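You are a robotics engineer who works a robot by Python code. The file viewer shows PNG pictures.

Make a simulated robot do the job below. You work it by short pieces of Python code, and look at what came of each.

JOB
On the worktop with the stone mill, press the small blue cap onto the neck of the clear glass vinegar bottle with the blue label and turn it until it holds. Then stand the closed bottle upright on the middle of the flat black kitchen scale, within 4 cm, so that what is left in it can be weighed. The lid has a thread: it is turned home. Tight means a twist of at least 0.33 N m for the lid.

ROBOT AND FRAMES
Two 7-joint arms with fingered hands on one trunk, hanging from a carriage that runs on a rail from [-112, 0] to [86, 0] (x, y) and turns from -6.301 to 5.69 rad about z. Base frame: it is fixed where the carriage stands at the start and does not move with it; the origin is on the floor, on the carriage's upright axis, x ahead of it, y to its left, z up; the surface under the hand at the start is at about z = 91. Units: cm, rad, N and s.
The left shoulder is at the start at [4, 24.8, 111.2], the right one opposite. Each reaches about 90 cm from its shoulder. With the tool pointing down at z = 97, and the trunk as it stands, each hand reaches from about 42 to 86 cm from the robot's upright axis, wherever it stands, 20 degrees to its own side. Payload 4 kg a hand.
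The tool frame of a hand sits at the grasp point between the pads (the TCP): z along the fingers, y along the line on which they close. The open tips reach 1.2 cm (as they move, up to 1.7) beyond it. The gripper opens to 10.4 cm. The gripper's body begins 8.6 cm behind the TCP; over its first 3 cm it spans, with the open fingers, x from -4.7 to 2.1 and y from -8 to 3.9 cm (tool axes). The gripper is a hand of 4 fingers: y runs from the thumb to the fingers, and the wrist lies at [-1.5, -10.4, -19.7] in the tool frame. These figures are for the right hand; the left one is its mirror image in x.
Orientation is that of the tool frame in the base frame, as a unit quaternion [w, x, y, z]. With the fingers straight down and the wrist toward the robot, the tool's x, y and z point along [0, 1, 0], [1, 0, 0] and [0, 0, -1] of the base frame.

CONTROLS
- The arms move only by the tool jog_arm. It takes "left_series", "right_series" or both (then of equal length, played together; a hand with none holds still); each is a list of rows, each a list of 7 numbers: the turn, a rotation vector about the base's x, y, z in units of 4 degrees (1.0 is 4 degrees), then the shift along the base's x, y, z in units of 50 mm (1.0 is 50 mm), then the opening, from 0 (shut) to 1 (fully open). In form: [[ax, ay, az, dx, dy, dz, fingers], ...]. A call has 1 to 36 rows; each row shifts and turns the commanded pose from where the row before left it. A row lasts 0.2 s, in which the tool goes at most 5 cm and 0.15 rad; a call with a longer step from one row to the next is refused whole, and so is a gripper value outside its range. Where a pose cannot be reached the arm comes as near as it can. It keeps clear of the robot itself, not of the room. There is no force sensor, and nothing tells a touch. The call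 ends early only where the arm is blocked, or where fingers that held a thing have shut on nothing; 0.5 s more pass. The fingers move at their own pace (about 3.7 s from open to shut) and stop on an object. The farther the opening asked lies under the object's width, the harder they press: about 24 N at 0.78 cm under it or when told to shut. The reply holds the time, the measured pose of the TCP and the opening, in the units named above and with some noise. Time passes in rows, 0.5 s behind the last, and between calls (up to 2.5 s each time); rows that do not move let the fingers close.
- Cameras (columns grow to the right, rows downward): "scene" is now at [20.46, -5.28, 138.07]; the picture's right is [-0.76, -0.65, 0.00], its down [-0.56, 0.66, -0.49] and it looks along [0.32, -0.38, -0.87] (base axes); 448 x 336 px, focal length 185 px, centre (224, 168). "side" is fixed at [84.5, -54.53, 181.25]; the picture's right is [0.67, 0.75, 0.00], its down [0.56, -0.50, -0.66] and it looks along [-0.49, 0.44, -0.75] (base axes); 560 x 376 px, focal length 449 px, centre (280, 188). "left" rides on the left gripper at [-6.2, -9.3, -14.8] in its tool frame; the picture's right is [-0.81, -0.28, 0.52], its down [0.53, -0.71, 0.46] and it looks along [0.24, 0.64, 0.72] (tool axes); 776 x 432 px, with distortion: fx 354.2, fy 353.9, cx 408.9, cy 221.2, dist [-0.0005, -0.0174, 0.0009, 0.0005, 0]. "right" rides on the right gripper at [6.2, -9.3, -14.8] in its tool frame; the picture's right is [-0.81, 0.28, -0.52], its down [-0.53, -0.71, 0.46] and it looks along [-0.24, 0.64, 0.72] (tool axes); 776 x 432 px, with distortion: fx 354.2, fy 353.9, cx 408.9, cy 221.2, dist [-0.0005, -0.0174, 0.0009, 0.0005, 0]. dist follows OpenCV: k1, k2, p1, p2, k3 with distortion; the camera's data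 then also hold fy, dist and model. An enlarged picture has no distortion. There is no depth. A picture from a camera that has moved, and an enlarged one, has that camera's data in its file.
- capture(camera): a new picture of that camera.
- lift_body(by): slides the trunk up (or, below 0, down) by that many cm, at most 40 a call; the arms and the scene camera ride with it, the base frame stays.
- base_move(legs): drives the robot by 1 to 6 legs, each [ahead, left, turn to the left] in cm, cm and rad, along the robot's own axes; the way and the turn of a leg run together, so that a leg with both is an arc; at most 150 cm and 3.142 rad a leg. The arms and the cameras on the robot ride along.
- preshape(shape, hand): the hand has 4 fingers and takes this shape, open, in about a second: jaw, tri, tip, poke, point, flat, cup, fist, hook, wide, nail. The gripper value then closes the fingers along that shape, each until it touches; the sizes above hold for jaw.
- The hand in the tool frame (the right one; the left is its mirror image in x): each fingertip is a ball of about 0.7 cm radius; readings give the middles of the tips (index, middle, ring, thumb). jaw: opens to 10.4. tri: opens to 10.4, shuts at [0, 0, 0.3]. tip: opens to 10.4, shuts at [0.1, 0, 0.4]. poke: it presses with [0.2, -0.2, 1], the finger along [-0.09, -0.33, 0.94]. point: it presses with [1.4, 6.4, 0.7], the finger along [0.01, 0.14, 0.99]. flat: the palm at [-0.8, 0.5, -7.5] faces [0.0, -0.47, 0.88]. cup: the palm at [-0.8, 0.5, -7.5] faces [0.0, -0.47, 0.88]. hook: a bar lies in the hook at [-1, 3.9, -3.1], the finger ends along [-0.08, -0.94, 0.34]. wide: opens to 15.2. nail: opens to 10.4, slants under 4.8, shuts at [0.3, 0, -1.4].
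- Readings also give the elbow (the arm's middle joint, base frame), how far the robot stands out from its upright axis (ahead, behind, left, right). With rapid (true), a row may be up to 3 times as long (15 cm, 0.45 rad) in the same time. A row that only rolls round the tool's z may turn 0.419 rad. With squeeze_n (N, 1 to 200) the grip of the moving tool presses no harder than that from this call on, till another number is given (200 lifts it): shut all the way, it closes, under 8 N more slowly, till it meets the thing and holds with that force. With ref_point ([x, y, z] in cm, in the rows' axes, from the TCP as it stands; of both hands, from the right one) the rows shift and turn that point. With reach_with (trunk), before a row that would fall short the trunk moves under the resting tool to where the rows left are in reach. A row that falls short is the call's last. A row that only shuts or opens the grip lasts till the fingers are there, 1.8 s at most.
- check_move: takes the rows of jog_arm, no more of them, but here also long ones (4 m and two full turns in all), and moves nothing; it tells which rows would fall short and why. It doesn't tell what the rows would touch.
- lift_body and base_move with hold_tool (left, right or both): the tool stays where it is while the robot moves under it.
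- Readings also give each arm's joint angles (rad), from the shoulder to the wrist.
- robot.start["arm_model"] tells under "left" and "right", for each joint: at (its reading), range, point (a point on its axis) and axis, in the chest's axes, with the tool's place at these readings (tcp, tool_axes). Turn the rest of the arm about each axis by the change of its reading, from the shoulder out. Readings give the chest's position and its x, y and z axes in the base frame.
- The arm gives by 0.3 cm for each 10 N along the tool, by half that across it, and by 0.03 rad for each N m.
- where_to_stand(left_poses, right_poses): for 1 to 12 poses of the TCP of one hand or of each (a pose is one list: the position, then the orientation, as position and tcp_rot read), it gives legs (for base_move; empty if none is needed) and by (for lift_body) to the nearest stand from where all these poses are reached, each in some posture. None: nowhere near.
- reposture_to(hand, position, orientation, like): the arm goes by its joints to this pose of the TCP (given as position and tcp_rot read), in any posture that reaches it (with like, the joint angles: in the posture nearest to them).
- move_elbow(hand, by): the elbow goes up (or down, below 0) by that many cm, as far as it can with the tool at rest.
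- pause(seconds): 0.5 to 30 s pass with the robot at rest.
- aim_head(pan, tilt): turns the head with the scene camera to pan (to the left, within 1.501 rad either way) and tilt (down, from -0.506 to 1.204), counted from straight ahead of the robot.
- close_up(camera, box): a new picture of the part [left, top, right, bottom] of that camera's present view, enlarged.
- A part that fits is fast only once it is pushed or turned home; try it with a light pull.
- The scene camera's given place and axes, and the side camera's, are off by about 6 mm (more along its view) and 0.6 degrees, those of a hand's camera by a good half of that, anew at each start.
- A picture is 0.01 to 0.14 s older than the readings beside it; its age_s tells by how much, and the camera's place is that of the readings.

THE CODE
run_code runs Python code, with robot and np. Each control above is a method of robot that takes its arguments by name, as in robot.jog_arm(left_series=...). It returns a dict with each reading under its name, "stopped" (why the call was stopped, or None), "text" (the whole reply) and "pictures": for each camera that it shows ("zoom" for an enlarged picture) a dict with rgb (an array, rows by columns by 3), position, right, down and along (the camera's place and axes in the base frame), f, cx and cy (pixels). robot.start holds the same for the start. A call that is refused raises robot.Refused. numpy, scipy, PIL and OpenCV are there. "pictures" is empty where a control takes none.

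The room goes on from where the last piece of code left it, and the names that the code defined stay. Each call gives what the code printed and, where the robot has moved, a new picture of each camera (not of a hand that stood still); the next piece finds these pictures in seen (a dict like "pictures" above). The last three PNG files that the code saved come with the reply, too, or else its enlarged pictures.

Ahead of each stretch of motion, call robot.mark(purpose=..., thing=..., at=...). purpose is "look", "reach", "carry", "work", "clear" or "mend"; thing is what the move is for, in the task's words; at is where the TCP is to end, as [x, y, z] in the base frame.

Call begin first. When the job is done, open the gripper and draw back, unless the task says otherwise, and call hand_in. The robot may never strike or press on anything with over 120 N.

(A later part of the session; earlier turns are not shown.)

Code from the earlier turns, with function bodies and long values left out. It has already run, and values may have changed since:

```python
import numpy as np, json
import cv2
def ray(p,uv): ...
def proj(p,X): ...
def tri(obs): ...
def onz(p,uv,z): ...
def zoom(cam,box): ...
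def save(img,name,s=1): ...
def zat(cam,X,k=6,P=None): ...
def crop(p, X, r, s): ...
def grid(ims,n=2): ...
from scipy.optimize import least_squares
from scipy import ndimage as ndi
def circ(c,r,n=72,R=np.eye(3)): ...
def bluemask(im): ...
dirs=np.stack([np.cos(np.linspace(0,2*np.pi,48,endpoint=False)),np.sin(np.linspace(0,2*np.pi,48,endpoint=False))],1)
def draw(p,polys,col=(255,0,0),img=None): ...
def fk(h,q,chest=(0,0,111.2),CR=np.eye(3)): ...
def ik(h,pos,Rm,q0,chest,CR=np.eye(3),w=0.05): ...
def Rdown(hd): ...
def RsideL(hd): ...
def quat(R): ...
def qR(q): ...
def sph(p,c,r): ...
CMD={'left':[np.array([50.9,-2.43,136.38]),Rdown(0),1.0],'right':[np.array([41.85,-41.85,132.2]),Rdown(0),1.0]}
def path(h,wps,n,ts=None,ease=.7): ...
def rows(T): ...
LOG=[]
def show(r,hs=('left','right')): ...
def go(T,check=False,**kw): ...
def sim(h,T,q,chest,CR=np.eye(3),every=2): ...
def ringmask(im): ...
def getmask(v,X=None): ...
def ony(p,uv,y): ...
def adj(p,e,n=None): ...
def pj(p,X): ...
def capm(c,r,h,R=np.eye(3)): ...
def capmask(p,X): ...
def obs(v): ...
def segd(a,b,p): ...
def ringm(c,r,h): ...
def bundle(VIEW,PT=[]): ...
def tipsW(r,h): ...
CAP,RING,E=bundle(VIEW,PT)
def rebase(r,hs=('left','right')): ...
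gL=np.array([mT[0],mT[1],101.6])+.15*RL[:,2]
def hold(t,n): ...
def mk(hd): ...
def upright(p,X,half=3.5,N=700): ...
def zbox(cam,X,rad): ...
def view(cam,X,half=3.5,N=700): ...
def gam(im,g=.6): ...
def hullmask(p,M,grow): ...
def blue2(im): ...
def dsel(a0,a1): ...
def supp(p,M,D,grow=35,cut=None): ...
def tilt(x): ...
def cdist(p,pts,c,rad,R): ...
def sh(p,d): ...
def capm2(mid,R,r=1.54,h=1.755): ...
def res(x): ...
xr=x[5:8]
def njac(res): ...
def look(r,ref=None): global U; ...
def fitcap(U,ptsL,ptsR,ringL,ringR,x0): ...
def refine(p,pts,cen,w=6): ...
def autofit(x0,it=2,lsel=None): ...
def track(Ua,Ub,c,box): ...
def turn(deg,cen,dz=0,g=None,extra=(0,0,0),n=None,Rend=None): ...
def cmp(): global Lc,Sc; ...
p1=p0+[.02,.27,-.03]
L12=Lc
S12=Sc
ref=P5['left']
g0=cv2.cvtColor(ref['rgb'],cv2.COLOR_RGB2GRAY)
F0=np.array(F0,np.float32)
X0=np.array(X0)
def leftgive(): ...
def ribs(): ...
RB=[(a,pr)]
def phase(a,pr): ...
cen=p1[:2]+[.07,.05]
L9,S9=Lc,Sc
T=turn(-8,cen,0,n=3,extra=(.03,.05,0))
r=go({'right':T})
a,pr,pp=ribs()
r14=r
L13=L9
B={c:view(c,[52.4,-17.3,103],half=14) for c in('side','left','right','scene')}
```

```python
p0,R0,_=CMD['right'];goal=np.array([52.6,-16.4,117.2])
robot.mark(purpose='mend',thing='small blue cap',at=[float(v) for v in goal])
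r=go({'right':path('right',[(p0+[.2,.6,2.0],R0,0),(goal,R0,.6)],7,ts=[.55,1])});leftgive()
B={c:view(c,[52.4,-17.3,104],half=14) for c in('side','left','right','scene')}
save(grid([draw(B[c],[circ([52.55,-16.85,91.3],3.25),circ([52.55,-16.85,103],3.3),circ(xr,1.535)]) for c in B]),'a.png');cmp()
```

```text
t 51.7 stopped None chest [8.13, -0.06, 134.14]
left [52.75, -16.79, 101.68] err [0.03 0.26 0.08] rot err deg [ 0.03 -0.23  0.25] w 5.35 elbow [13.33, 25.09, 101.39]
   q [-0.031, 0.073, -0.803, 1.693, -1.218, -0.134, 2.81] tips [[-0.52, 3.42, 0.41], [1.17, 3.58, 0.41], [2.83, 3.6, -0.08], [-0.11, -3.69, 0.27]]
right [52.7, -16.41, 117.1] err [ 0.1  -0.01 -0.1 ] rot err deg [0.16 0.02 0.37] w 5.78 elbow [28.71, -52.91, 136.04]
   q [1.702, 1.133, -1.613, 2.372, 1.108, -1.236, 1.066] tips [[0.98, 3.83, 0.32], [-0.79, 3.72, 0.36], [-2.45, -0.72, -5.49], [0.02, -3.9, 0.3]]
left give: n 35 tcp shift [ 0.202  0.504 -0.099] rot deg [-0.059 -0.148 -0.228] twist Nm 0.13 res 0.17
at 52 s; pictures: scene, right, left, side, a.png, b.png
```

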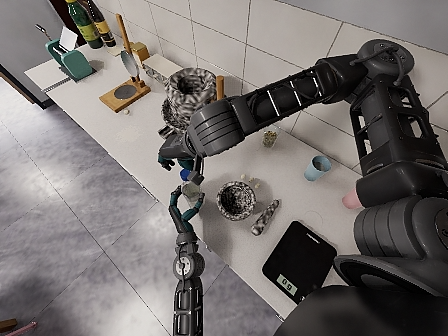

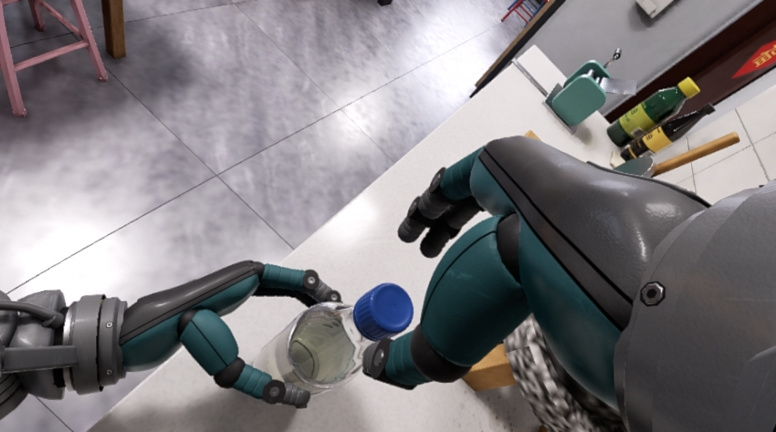

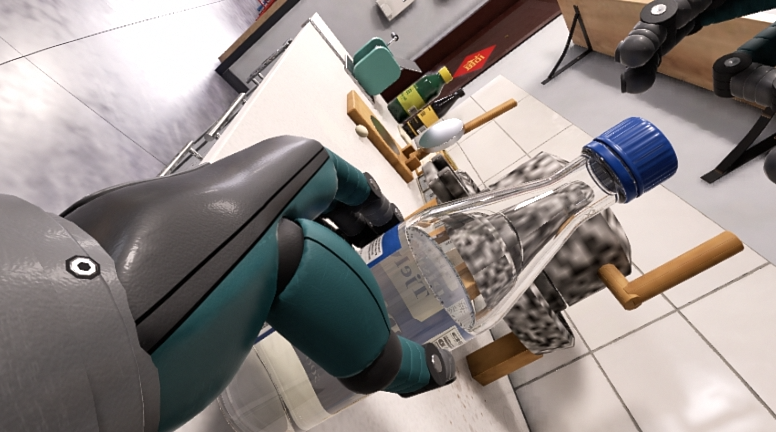

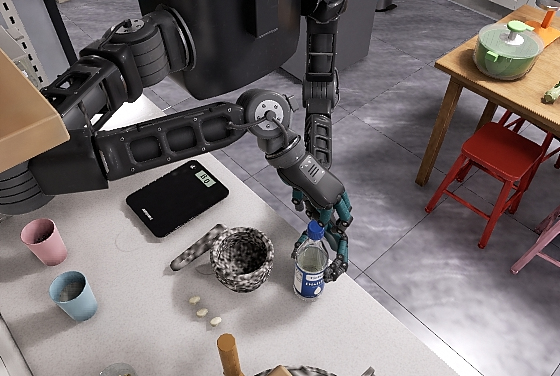

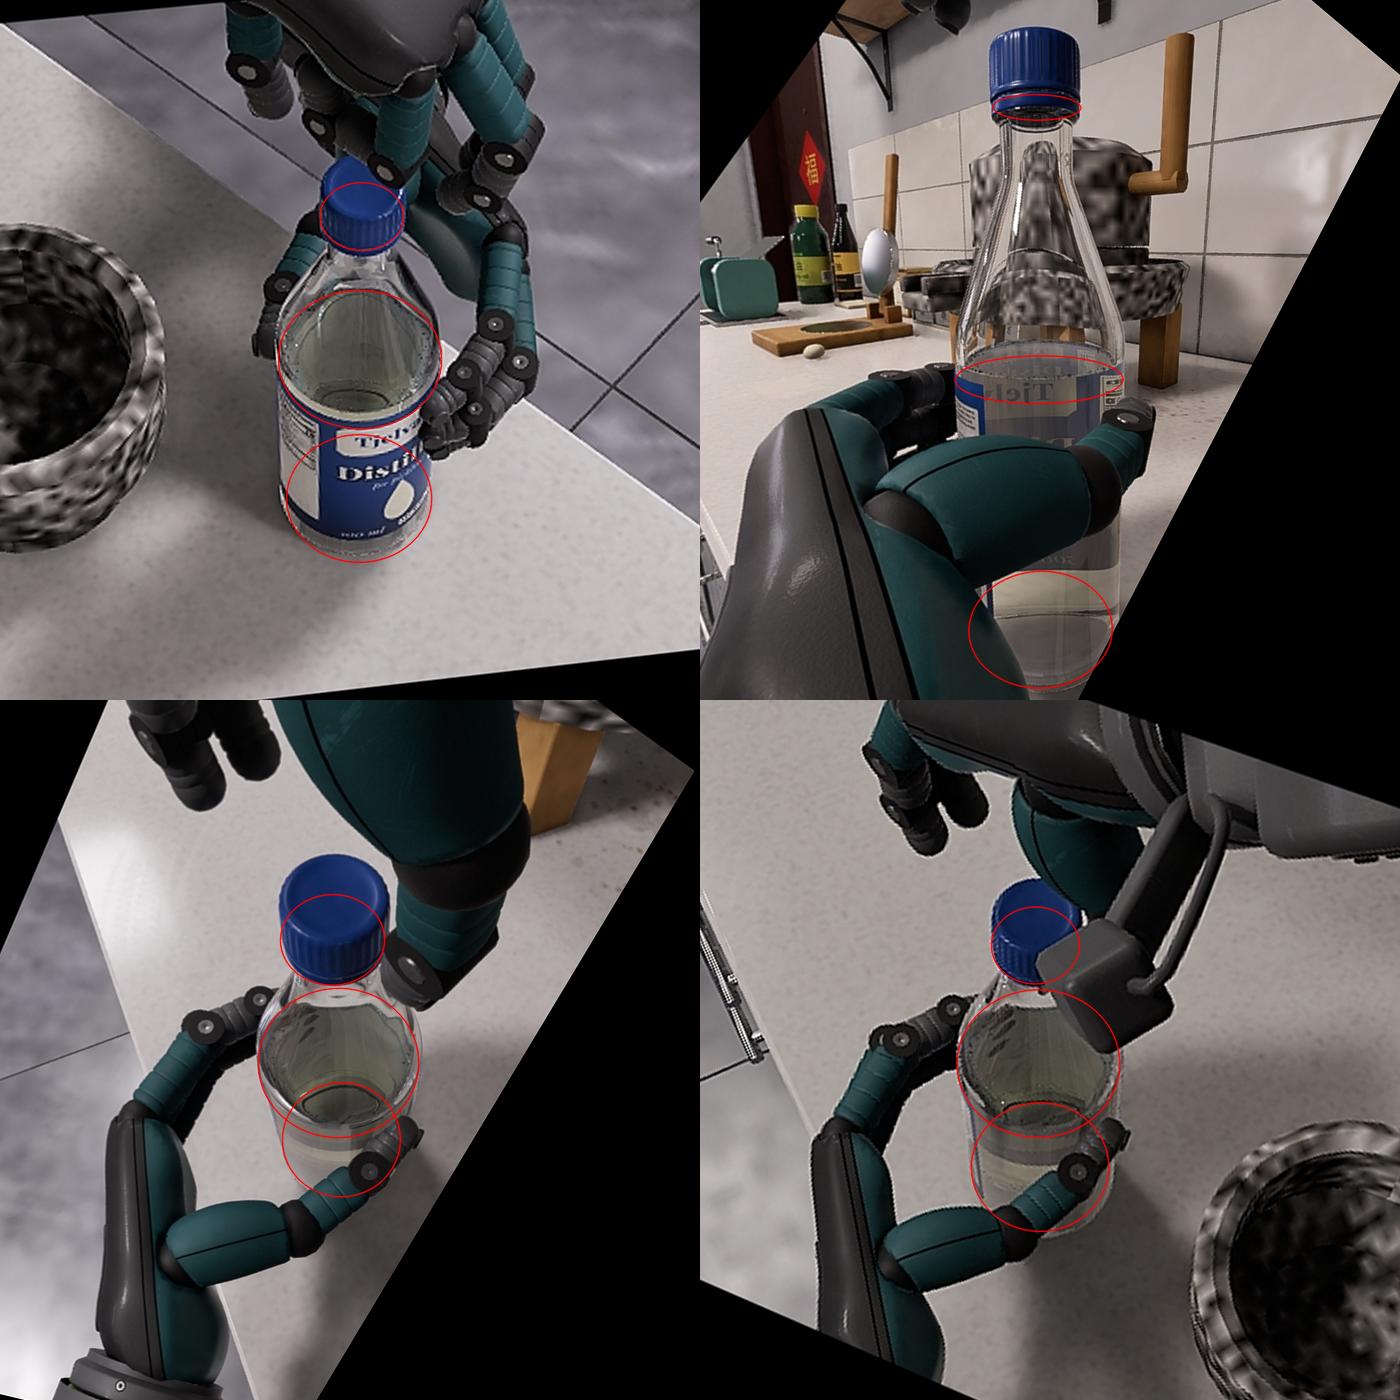

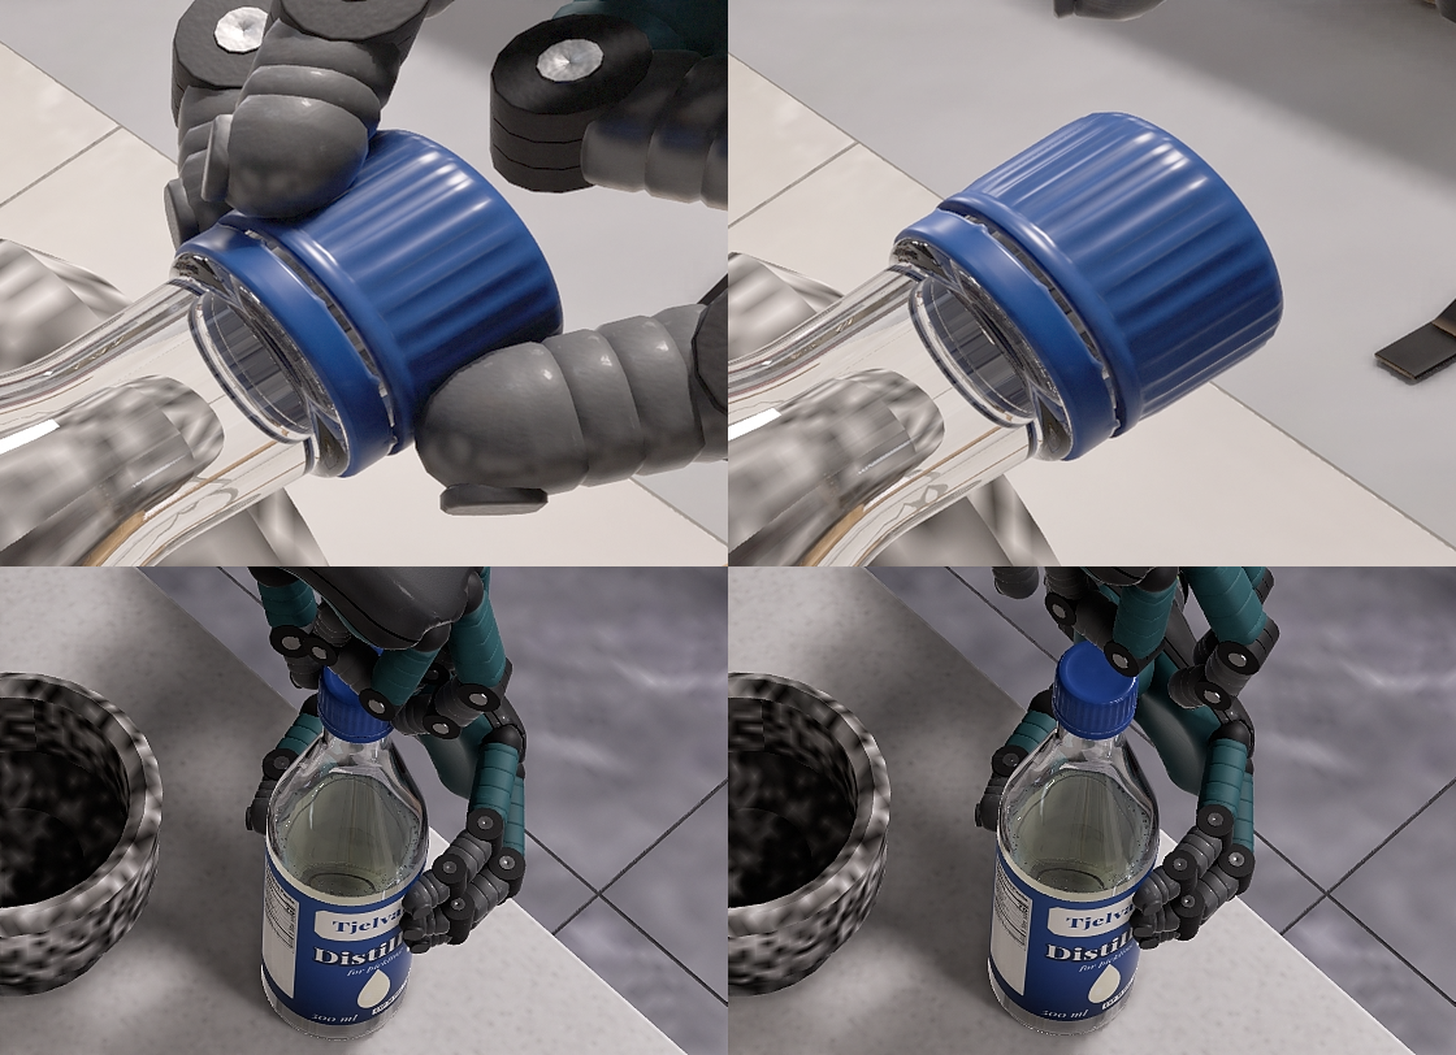

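```python
r15=r;L15=Lc
def lcn(g):
    g=g.astype(np.float32);g=g/g.mean()*110;return np.clip(128+1.5*(cv2.GaussianBlur(g,(0,0),.7)-cv2.GaussianBlur(g,(0,0),6)),0,255).astype(np.uint8)
def leftgive(img=None):
    img=np.mean([robot.capture(camera='left')['pictures']['left']['rgb'] for _ in range(3)],0).astype(np.uint8) if img is None else img
    F1,st,er=cv2.calcOpticalFlowPyrLK(lcn(g0),lcn(cv2.cvtColor(img,cv2.COLOR_RGB2GRAY)),F0,None,winSize=(17,17),maxLevel=2);ok=(st[:,0]==1)&(er[:,0]<10)
    res=lambda n:(proj(adj(ref,np.zeros(6),n),X0[ok])-F1[ok]).ravel()
    f=least_squares(res,np.zeros(6),loss='cauchy',f_scale=.3);n=f.x;d=n[:3]+np.cross(n[3:],gL-ref['position'])
    print('left give: n',ok.sum(),'tcp shift',d,'rot deg',np.degrees(n[3:]),'twist Nm',round(-n[5]/.03,2),'res',np.median(np.abs(f.fun)).round(2))
leftgive();leftgive(r14['pictures']['left']['rgb']) if 'left' in r14['pictures'] else None
strips=[];base=adj(L15,E['left']);Xc=np.array([52.55,-16.8,113.3])
ups=[]
for L in(L12,L13,L15):
    q=dict(base);q['rgb']=L['rgb'];ups.append(upright(q,Xc,2.4,720))
p=ups[2];D=dirs;m=blue2(p['rgb']);pts=np.argwhere(m)[:,::-1]+.5;D=dsel(175,365);s=(pts@D.T).max(0)-1
res=lambda x:(pj(p,np.vstack([capm2(x,np.eye(3)),ringm(x-[0,0,.95],1.535,0)]))@D.T).max(0)-s
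cm=least_squares(res,Xc+[0,0,.4],jac=njac(res),loss='soft_l1').x;print(cm)
th=np.radians(np.arange(-65,65,.1));zz=np.arange(.8,-1.3,-.01);a0=np.arctan2(*(p['position']-cm)[1::-1])
G=np.stack([cm[0]+1.53*np.cos(a0+th)[None]+0*zz[:,None],cm[1]+1.53*np.sin(a0+th)[None]+0*zz[:,None],cm[2]+zz[:,None]+0*th[None]],-1)
for u in ups:
    t=p['rgb'][455:600,130:590];mm=cv2.matchTemplate(u['rgb'],t,cv2.TM_CCOEFF_NORMED);l=np.array(cv2.minMaxLoc(mm)[3])-[130,455]
    uv=(pj(p,G.reshape(-1,3)).reshape(G.shape[:2]+(2,))+l-.5).astype(np.float32);st_=cv2.remap(u['rgb'],uv[...,0],uv[...,1],cv2.INTER_CUBIC);strips.append(gam(st_))
    pr=st_[30:130,:,2].astype(float).mean(0);print(l,phase(np.degrees(th),pr-ndi.gaussian_filter1d(pr,60)))
save(np.vstack(strips),'a.png')
```

```text
left give: n 62 tcp shift [0.006 0.03  0.03 ] rot deg [ 0.048 -0.101  0.033] twist Nm -0.02 res 0.09
[ 52.93  -17.057 114.002]
[17  2] 2.6005024541044106
[27  5] 4.893247629366142
[0 0] 2.7063870433888346
at 52 s; pictures: a.png
```

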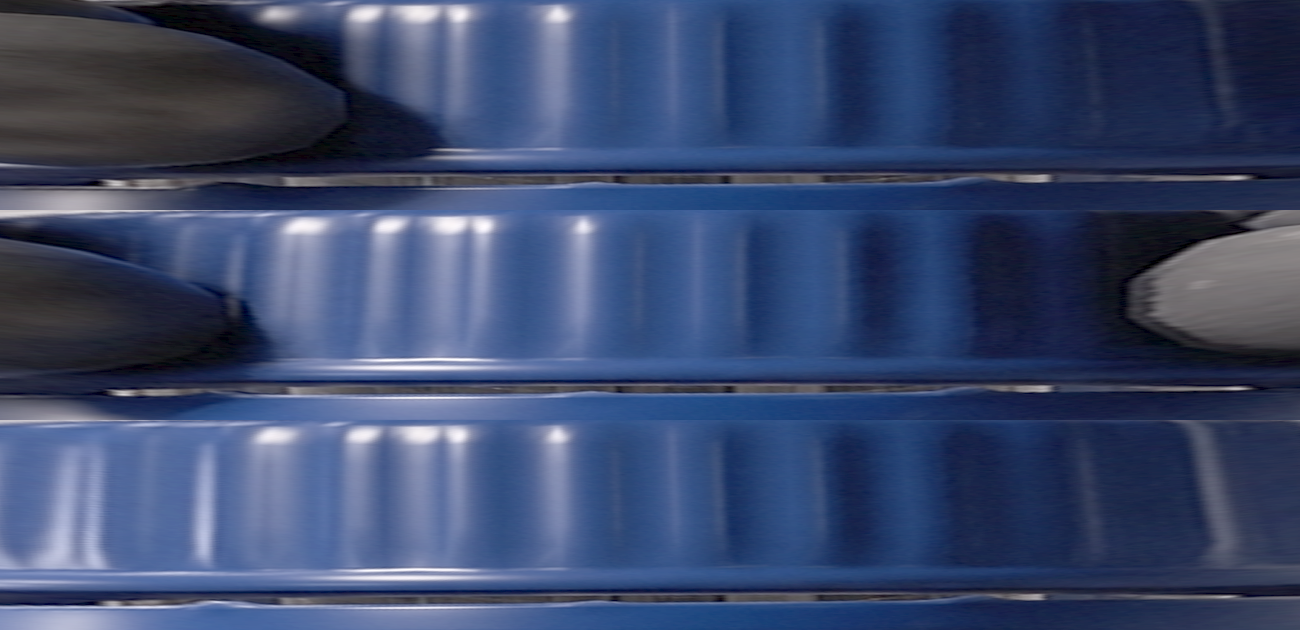

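```python
def capInRight(r):
    p=view('right',[52.6,-16.85,113.7],half=3);m=blue2(p['rgb']);l,n=ndi.label(m);m=l==1+np.argmax(ndi.sum(m,l,range(1,n+1)))
    pts=np.argwhere(m)[:,::-1]+.5;D=dsel(40,300);s=(pts@D.T).max(0)-2
    M=lambda x:np.vstack([capm2(x,np.eye(3)),ringm(x-[0,0,.95],1.535,0)])
    res=lambda x:(pj(p,M(x))@D.T).max(0)-s
    f=least_squares(res,[52.6,-16.85,113.7],jac=njac(res),loss='soft_l1');o=p['position'];x2=o+(f.x-o)*(113.72-o[2])/(f.x[2]-o[2])
    Rr=qR(r['right_tcp_rot']);print('free',f.x,'z fixed',x2,'in tool',Rr.T@(x2-r['right_position']),np.std(f.fun));return x2,p
c15,p=capInRight(r)
tw=tipsW(r,'right');pl=view('left',[52.6,-16.6,115.3],half=5.5);ps=view('side',[52.6,-16.6,115.3],half=5.5)
save(np.hstack([draw(q,[sph(q,t,.7) for t in tw[[0,1,3]]]+[circ(c15+[0,0,.76],1.54),circ(c15-[0,0,1.25],1.535)],img=gam(q['rgb'])) for q in(pl,ps,p)]),'a.png')
```

```text
free [ 52.647 -16.936 113.769] z fixed [ 52.676 -16.947 113.72 ] in tool [-0.521 -0.167  3.378] 1.1960605739978958
at 52 s; pictures: none, as the robot has not moved
```

View /workdir/runs/start0/a.png

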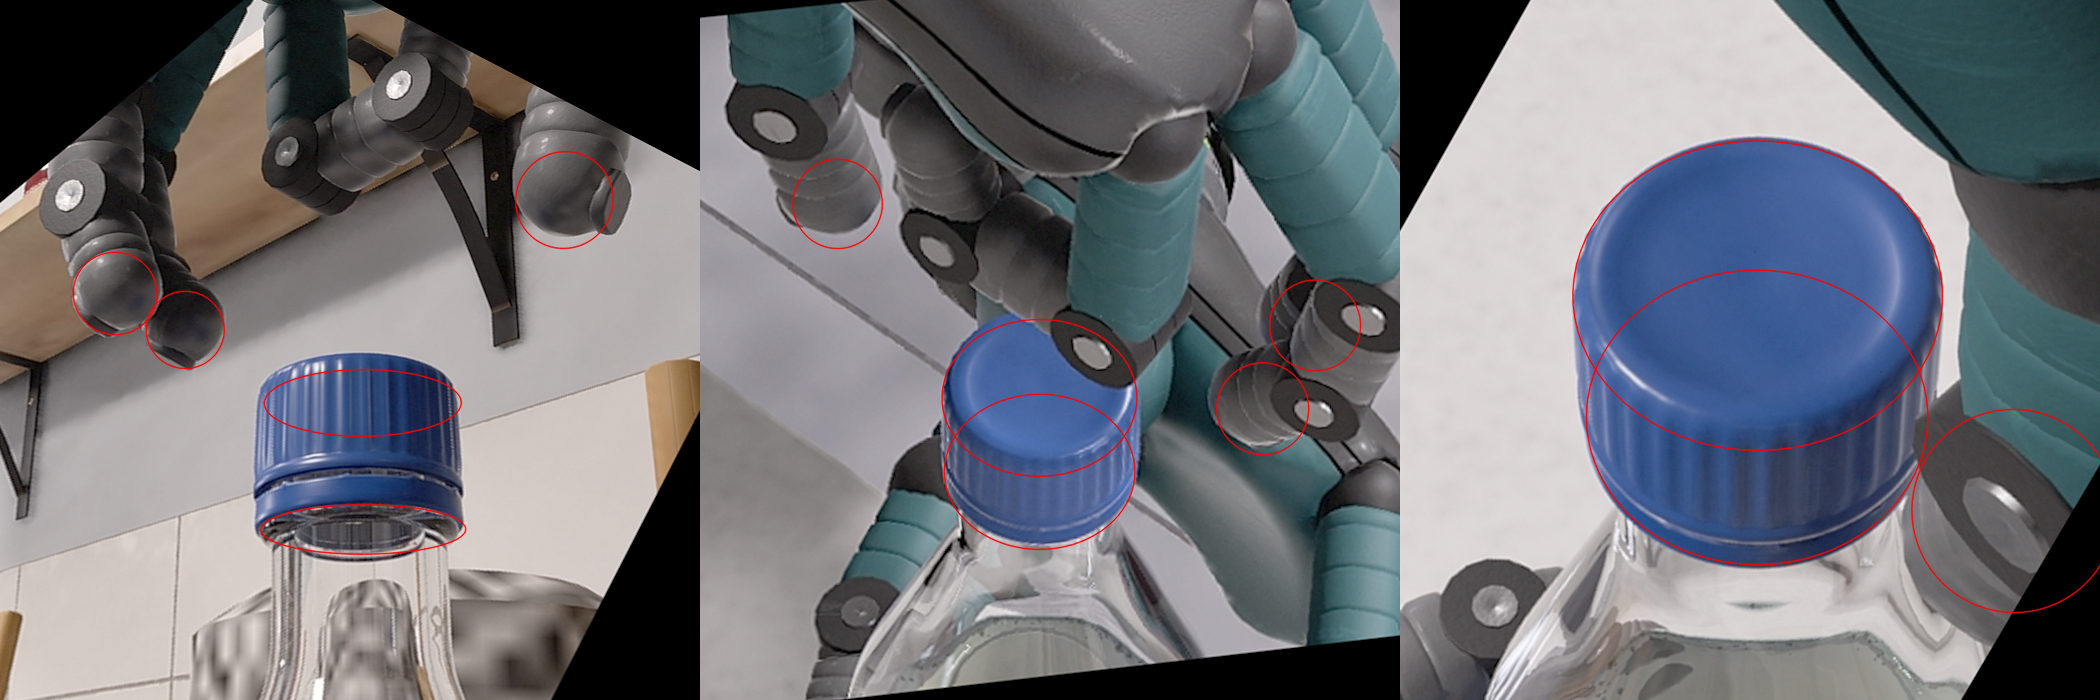

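```python
p0,R0,_=CMD['right'];g=np.array([52.58,-17.06,114.1])
robot.mark(purpose='work',thing='small blue cap',at=[float(v) for v in g])
T=path('right',[(g,R0,.47)],5)+[(g,R0,0.),(g,R0,0.)]
r=go({'right':T});look(r);leftgive();L9,S9=L15,Sc;cmp()
def avg(c,n=4):
    ps=[robot.capture(camera=c)['pictures'][c] for _ in range(n)];q=dict(ps[0]);q['rgb']=np.mean([p['rgb'] for p in ps],0).astype(np.uint8);return q
RA=avg('right');r16=r
```

```text
t 55.0 stopped None chest [8.12, -0.07, 134.14]
left [52.63, -16.93, 101.72] err [-0.09  0.12  0.12] rot err deg [-0.16 -0.08  0.19] w 5.35 elbow [13.32, 25.11, 101.21]
   q [-0.028, 0.077, -0.808, 1.695, -1.21, -0.141, 2.808] tips [[-0.52, 3.51, 0.37], [1.11, 3.64, 0.41], [2.83, 3.6, -0.08], [0.01, -3.79, 0.32]]
right [52.46, -16.99, 114.1] err [-0.12  0.07  0.  ] rot err deg [0.16 0.02 0.37] w 2.19 elbow [28.38, -53.13, 134.54]
   q [1.635, 1.155, -1.649, 2.382, 1.014, -1.19, 1.08] tips [[0.99, 1.73, 0.36], [-0.89, 1.94, 0.44], [-2.48, -0.76, -6.22], [0.08, -2.01, 0.13]]
cap mid by reading [ 52.643 -17.382 113.631]
left give: n 58 tcp shift [-0.068  0.024  0.035] rot deg [-0.018  0.096 -0.03 ] twist Nm 0.02 res 0.08
at 55 s; pictures: scene, right, side, a.png, b.png
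```

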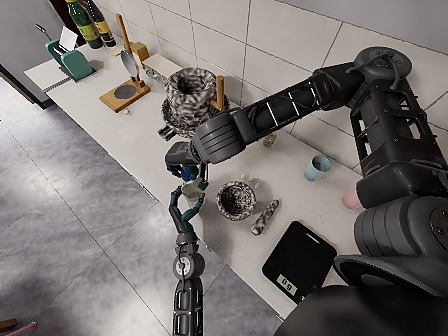

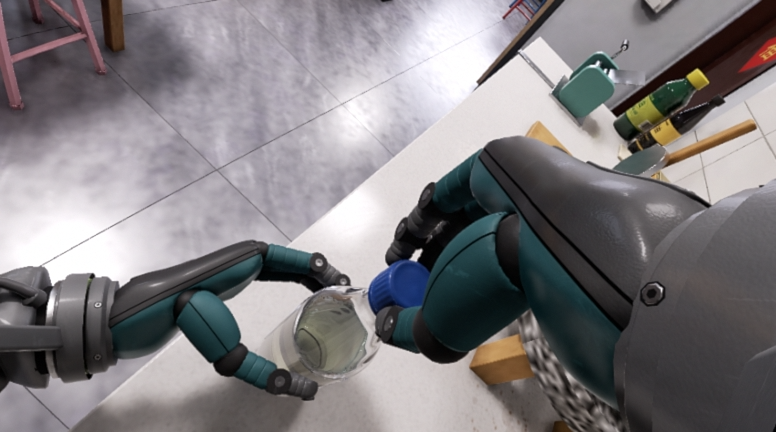

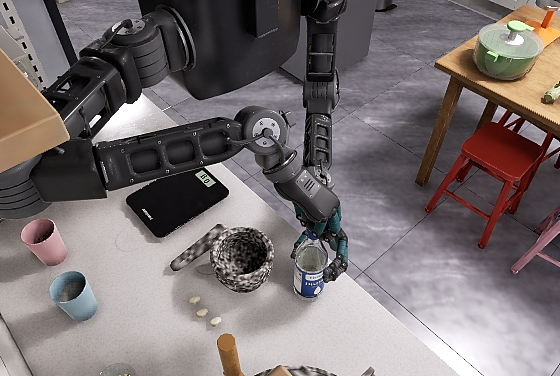

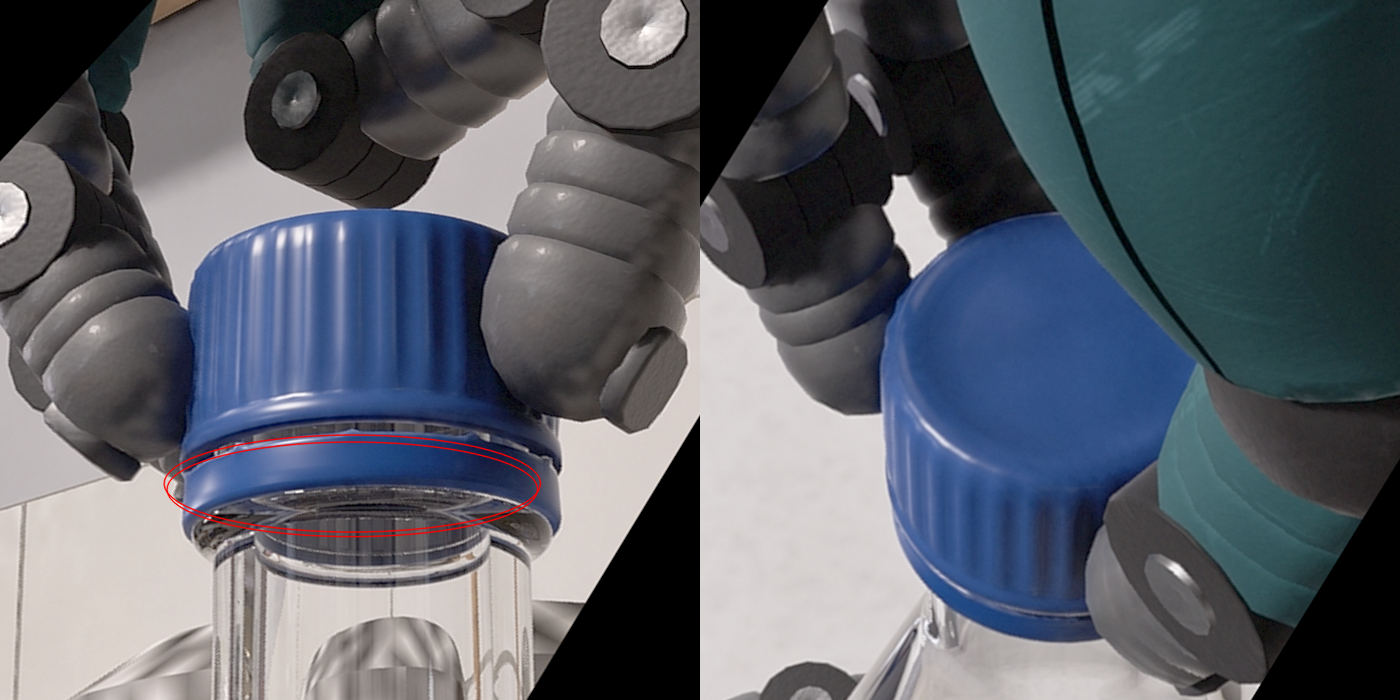

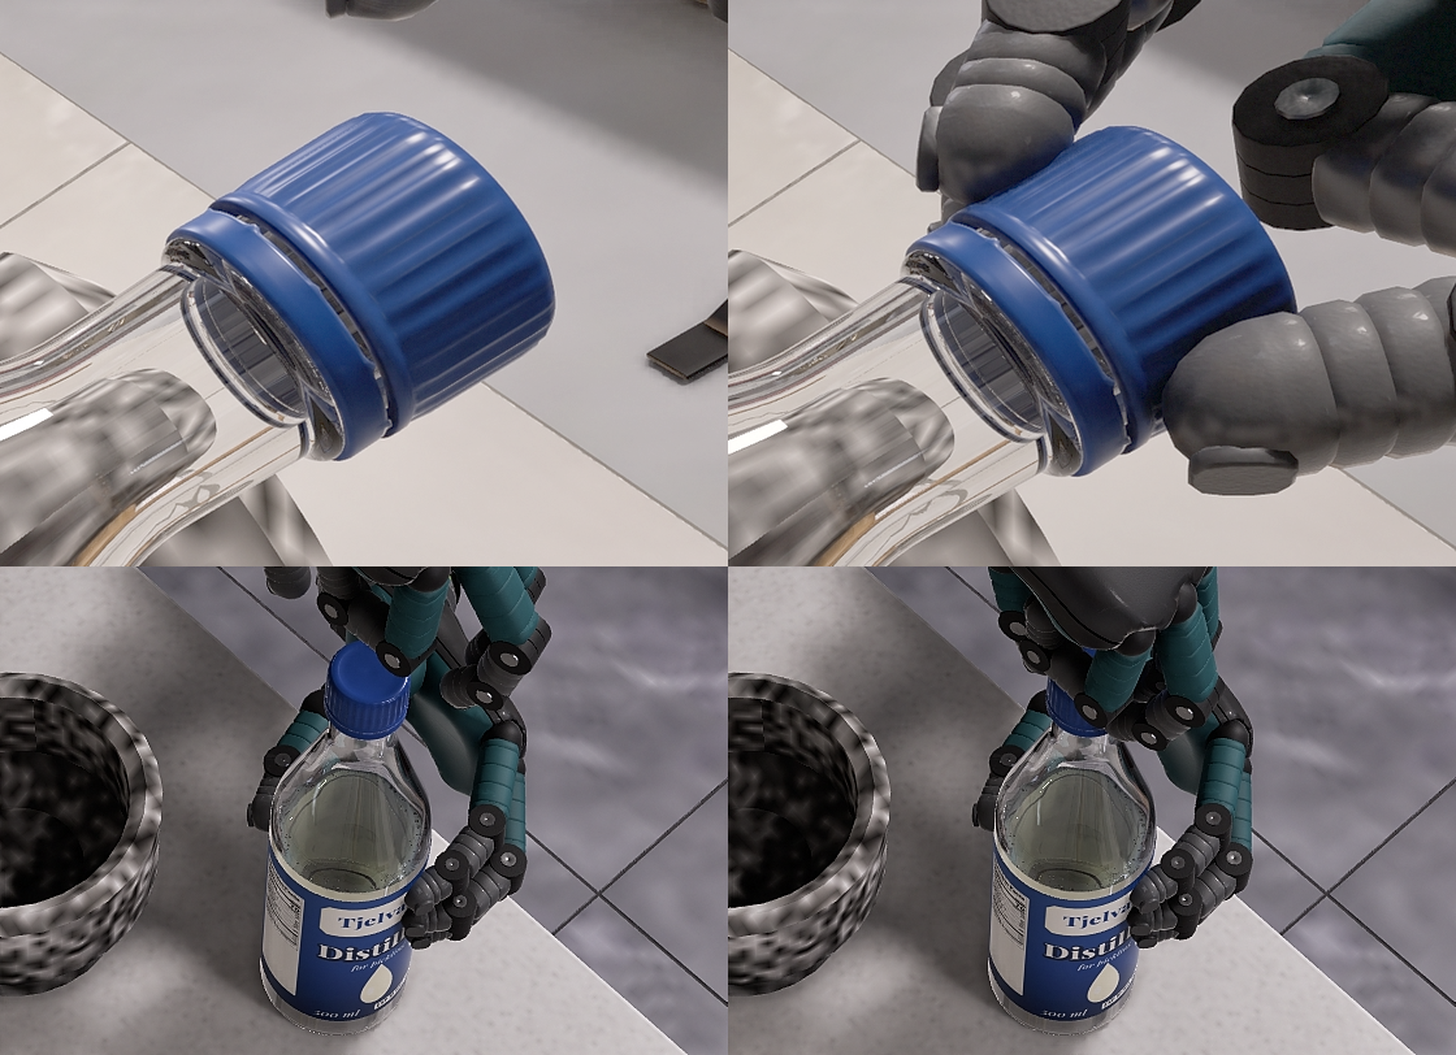

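```python
L16=Lc;L9,S9=Lc,Sc
T=turn(-14,g[:2],0,n=4,extra=(.06,-.08,0))
r=go({'right':T});leftgive();leftgive();cmp();r17=r;RBp=avg('right')
def unwrap(Ls):
    p=ups[2];out=[]
    for L in Ls:
        q=dict(base);q['rgb']=L['rgb'];u=upright(q,Xc,2.4,720)
        t=p['rgb'][455:600,130:590];mm=cv2.matchTemplate(u['rgb'],t,cv2.TM_CCOEFF_NORMED);l=np.array(cv2.minMaxLoc(mm)[3])-[130,455]
        uv=(pj(p,G.reshape(-1,3)).reshape(G.shape[:2]+(2,))+l-.5).astype(np.float32);st_=cv2.remap(u['rgb'],uv[...,0],uv[...,1],cv2.INTER_CUBIC);out.append(gam(st_))
        pr=st_[30:130,:,2].astype(float).mean(0);print(l,phase(np.degrees(th)+10,pr-ndi.gaussian_filter1d(pr,60)))
    save(np.vstack(out),'a.png')
unwrap([L15,L16,Lc])
```

```text
t 56.3 stopped None chest [8.12, -0.09, 134.17]
left [52.73, -17.14, 101.69] err [ 0.01 -0.09  0.09] rot err deg [-0.05 -0.06  0.07] w 5.35 elbow [13.58, 25.16, 101.85]
   q [-0.021, 0.08, -0.813, 1.691, -1.201, -0.143, 2.808] tips [[-0.52, 3.51, 0.37], [1.11, 3.64, 0.41], [2.68, 3.67, 0.03], [0.01, -3.79, 0.32]]
right [52.77, -17.09, 114.17] err [0.13 0.05 0.07] rot err deg [0.16 0.16 0.62] w 2.09 elbow [30.4, -51.95, 135.12]
   q [1.651, 1.084, -1.663, 2.389, 0.951, -1.358, 1.361] tips [[0.95, 1.56, 0.33], [-0.85, 1.97, 0.37], [-2.52, -0.39, -6.6], [-0.32, -1.94, 0.22]]
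left give: n 59 tcp shift [-0.025 -0.045 -0.021] rot deg [-0.07   0.145 -0.251] twist Nm 0.15 res 0.07
left give: n 59 tcp shift [-0.021 -0.038 -0.025] rot deg [-0.07   0.142 -0.256] twist Nm 0.15 res 0.08
[0 0] 0.9915669458754017
[28 -1] 2.4163831417360178
[40  3] 2.354964908314669
at 56 s; pictures: scene, right, side, b.png, a.png
```

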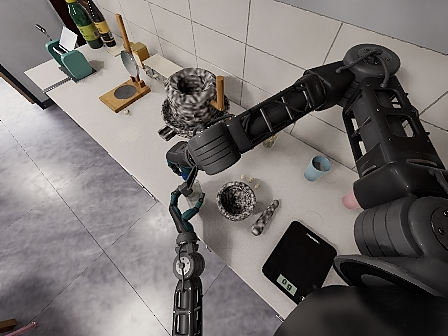

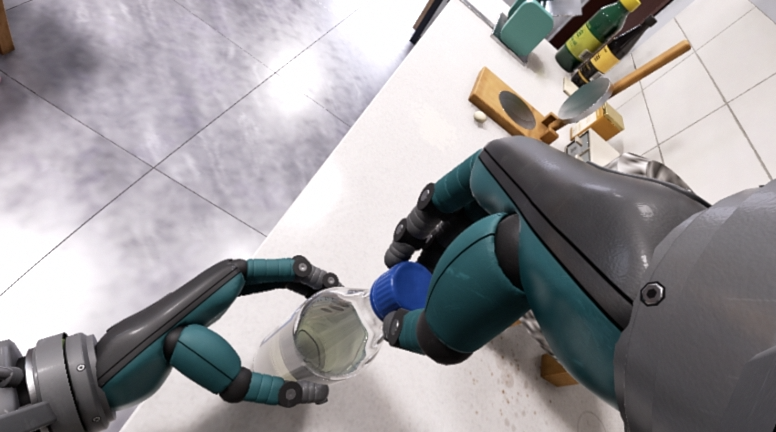

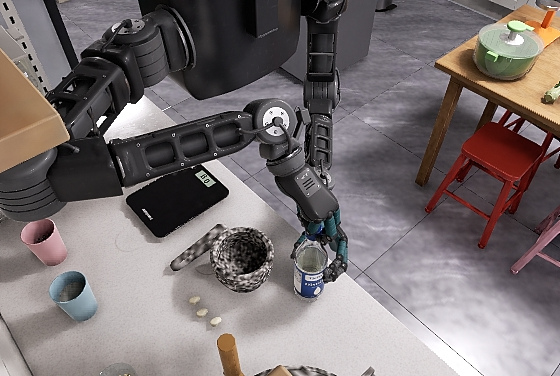

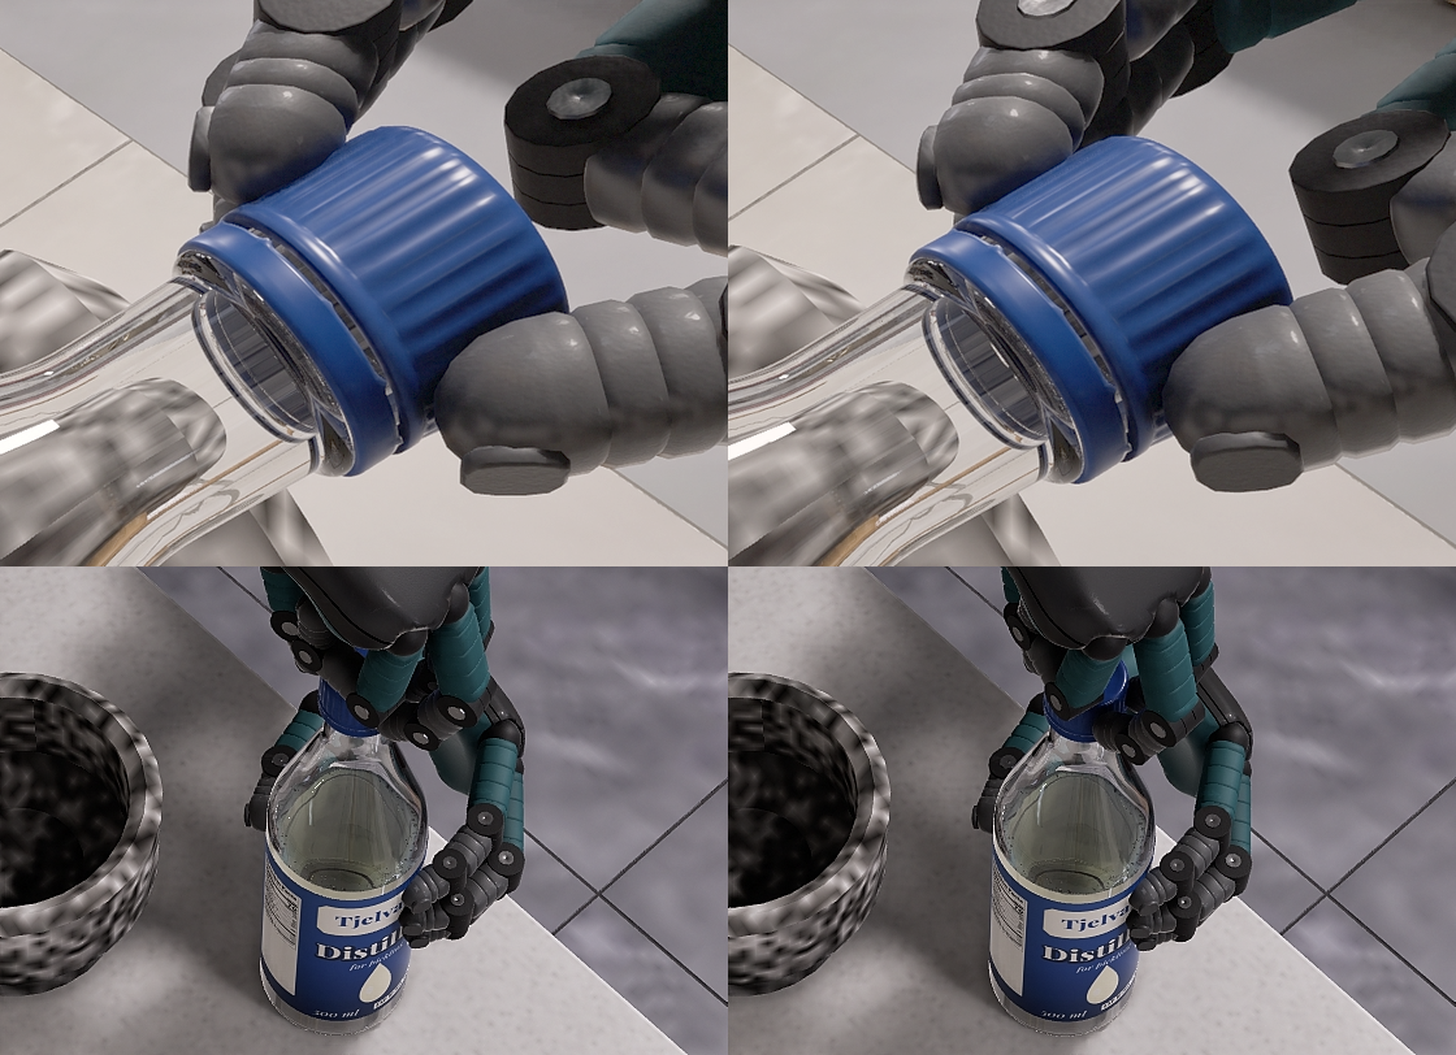

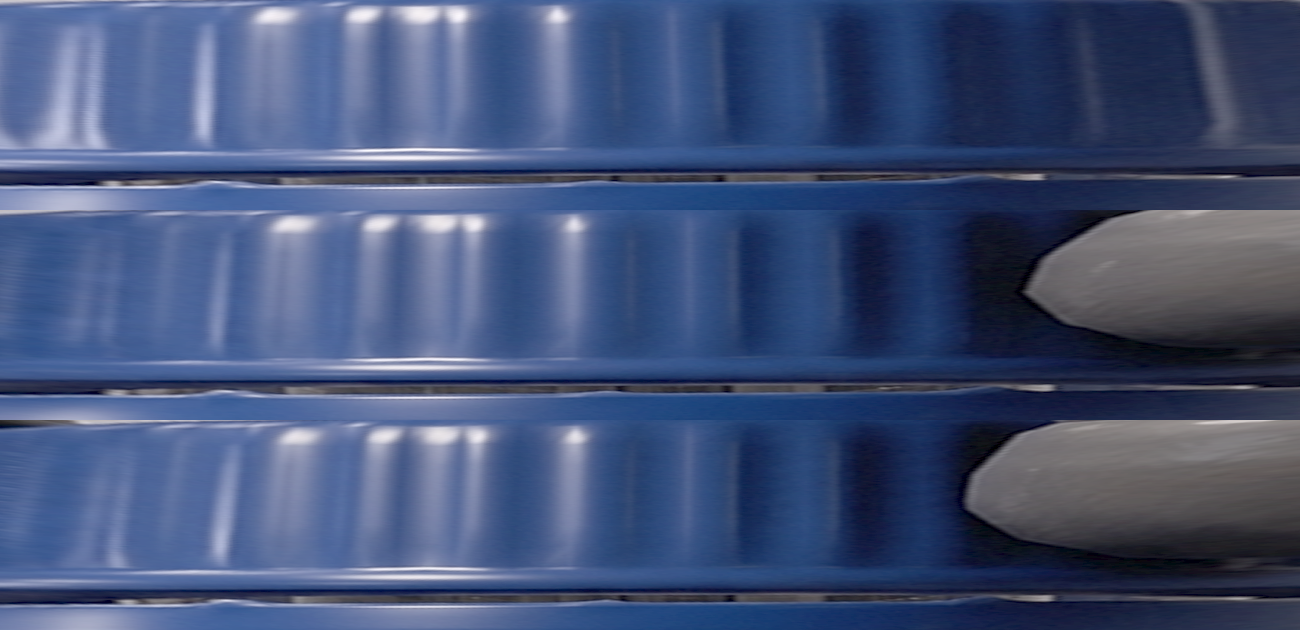

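```python
L17=Lc;L9,S9=Lc,Sc
T=turn(-14,CMD['right'][0][:2],0,n=4,extra=(.04,-.04,0))
r=go({'right':T});leftgive();leftgive();cmp();r18=r;unwrap([L15,L16,L17,Lc])
```

```text
t 57.5 stopped None chest [8.14, -0.09, 134.17]
left [52.7, -17.14, 101.68] err [-0.02 -0.09  0.08] rot err deg [-0.04 -0.18 -0.4 ] w 5.35 elbow [13.88, 25.23, 101.4]
   q [-0.016, 0.086, -0.815, 1.691, -1.196, -0.138, 2.81] tips [[-0.52, 3.51, 0.37], [1.11, 3.64, 0.41], [2.68, 3.67, 0.03], [-0.04, -3.67, 0.39]]
right [52.68, -16.8, 114.16] err [0.   0.38 0.06] rot err deg [0.09 0.07 1.07] w 2.02 elbow [32.44, -50.07, 135.34]
   q [1.637, 0.988, -1.649, 2.372, 0.937, -1.55, 1.614] tips [[0.83, 1.51, 0.3], [-1.02, 1.89, 0.41], [-2.52, -0.39, -6.6], [-0.64, -1.88, 0.18]]
left give: n 59 tcp shift [-0.059 -0.15   0.047] rot deg [-0.056  0.098 -0.667] twist Nm 0.39 res 0.09
left give: n 59 tcp shift [-0.059 -0.149  0.045] rot deg [-0.056  0.097 -0.668] twist Nm 0.39 res 0.09
[0 0] 0.9915669458754017
[28 -1] 2.4163831417360178
[40  3] 2.354964908314669
[46  1] 1.507247304357908
at 57 s; pictures: scene, right, side, b.png, a.png
```

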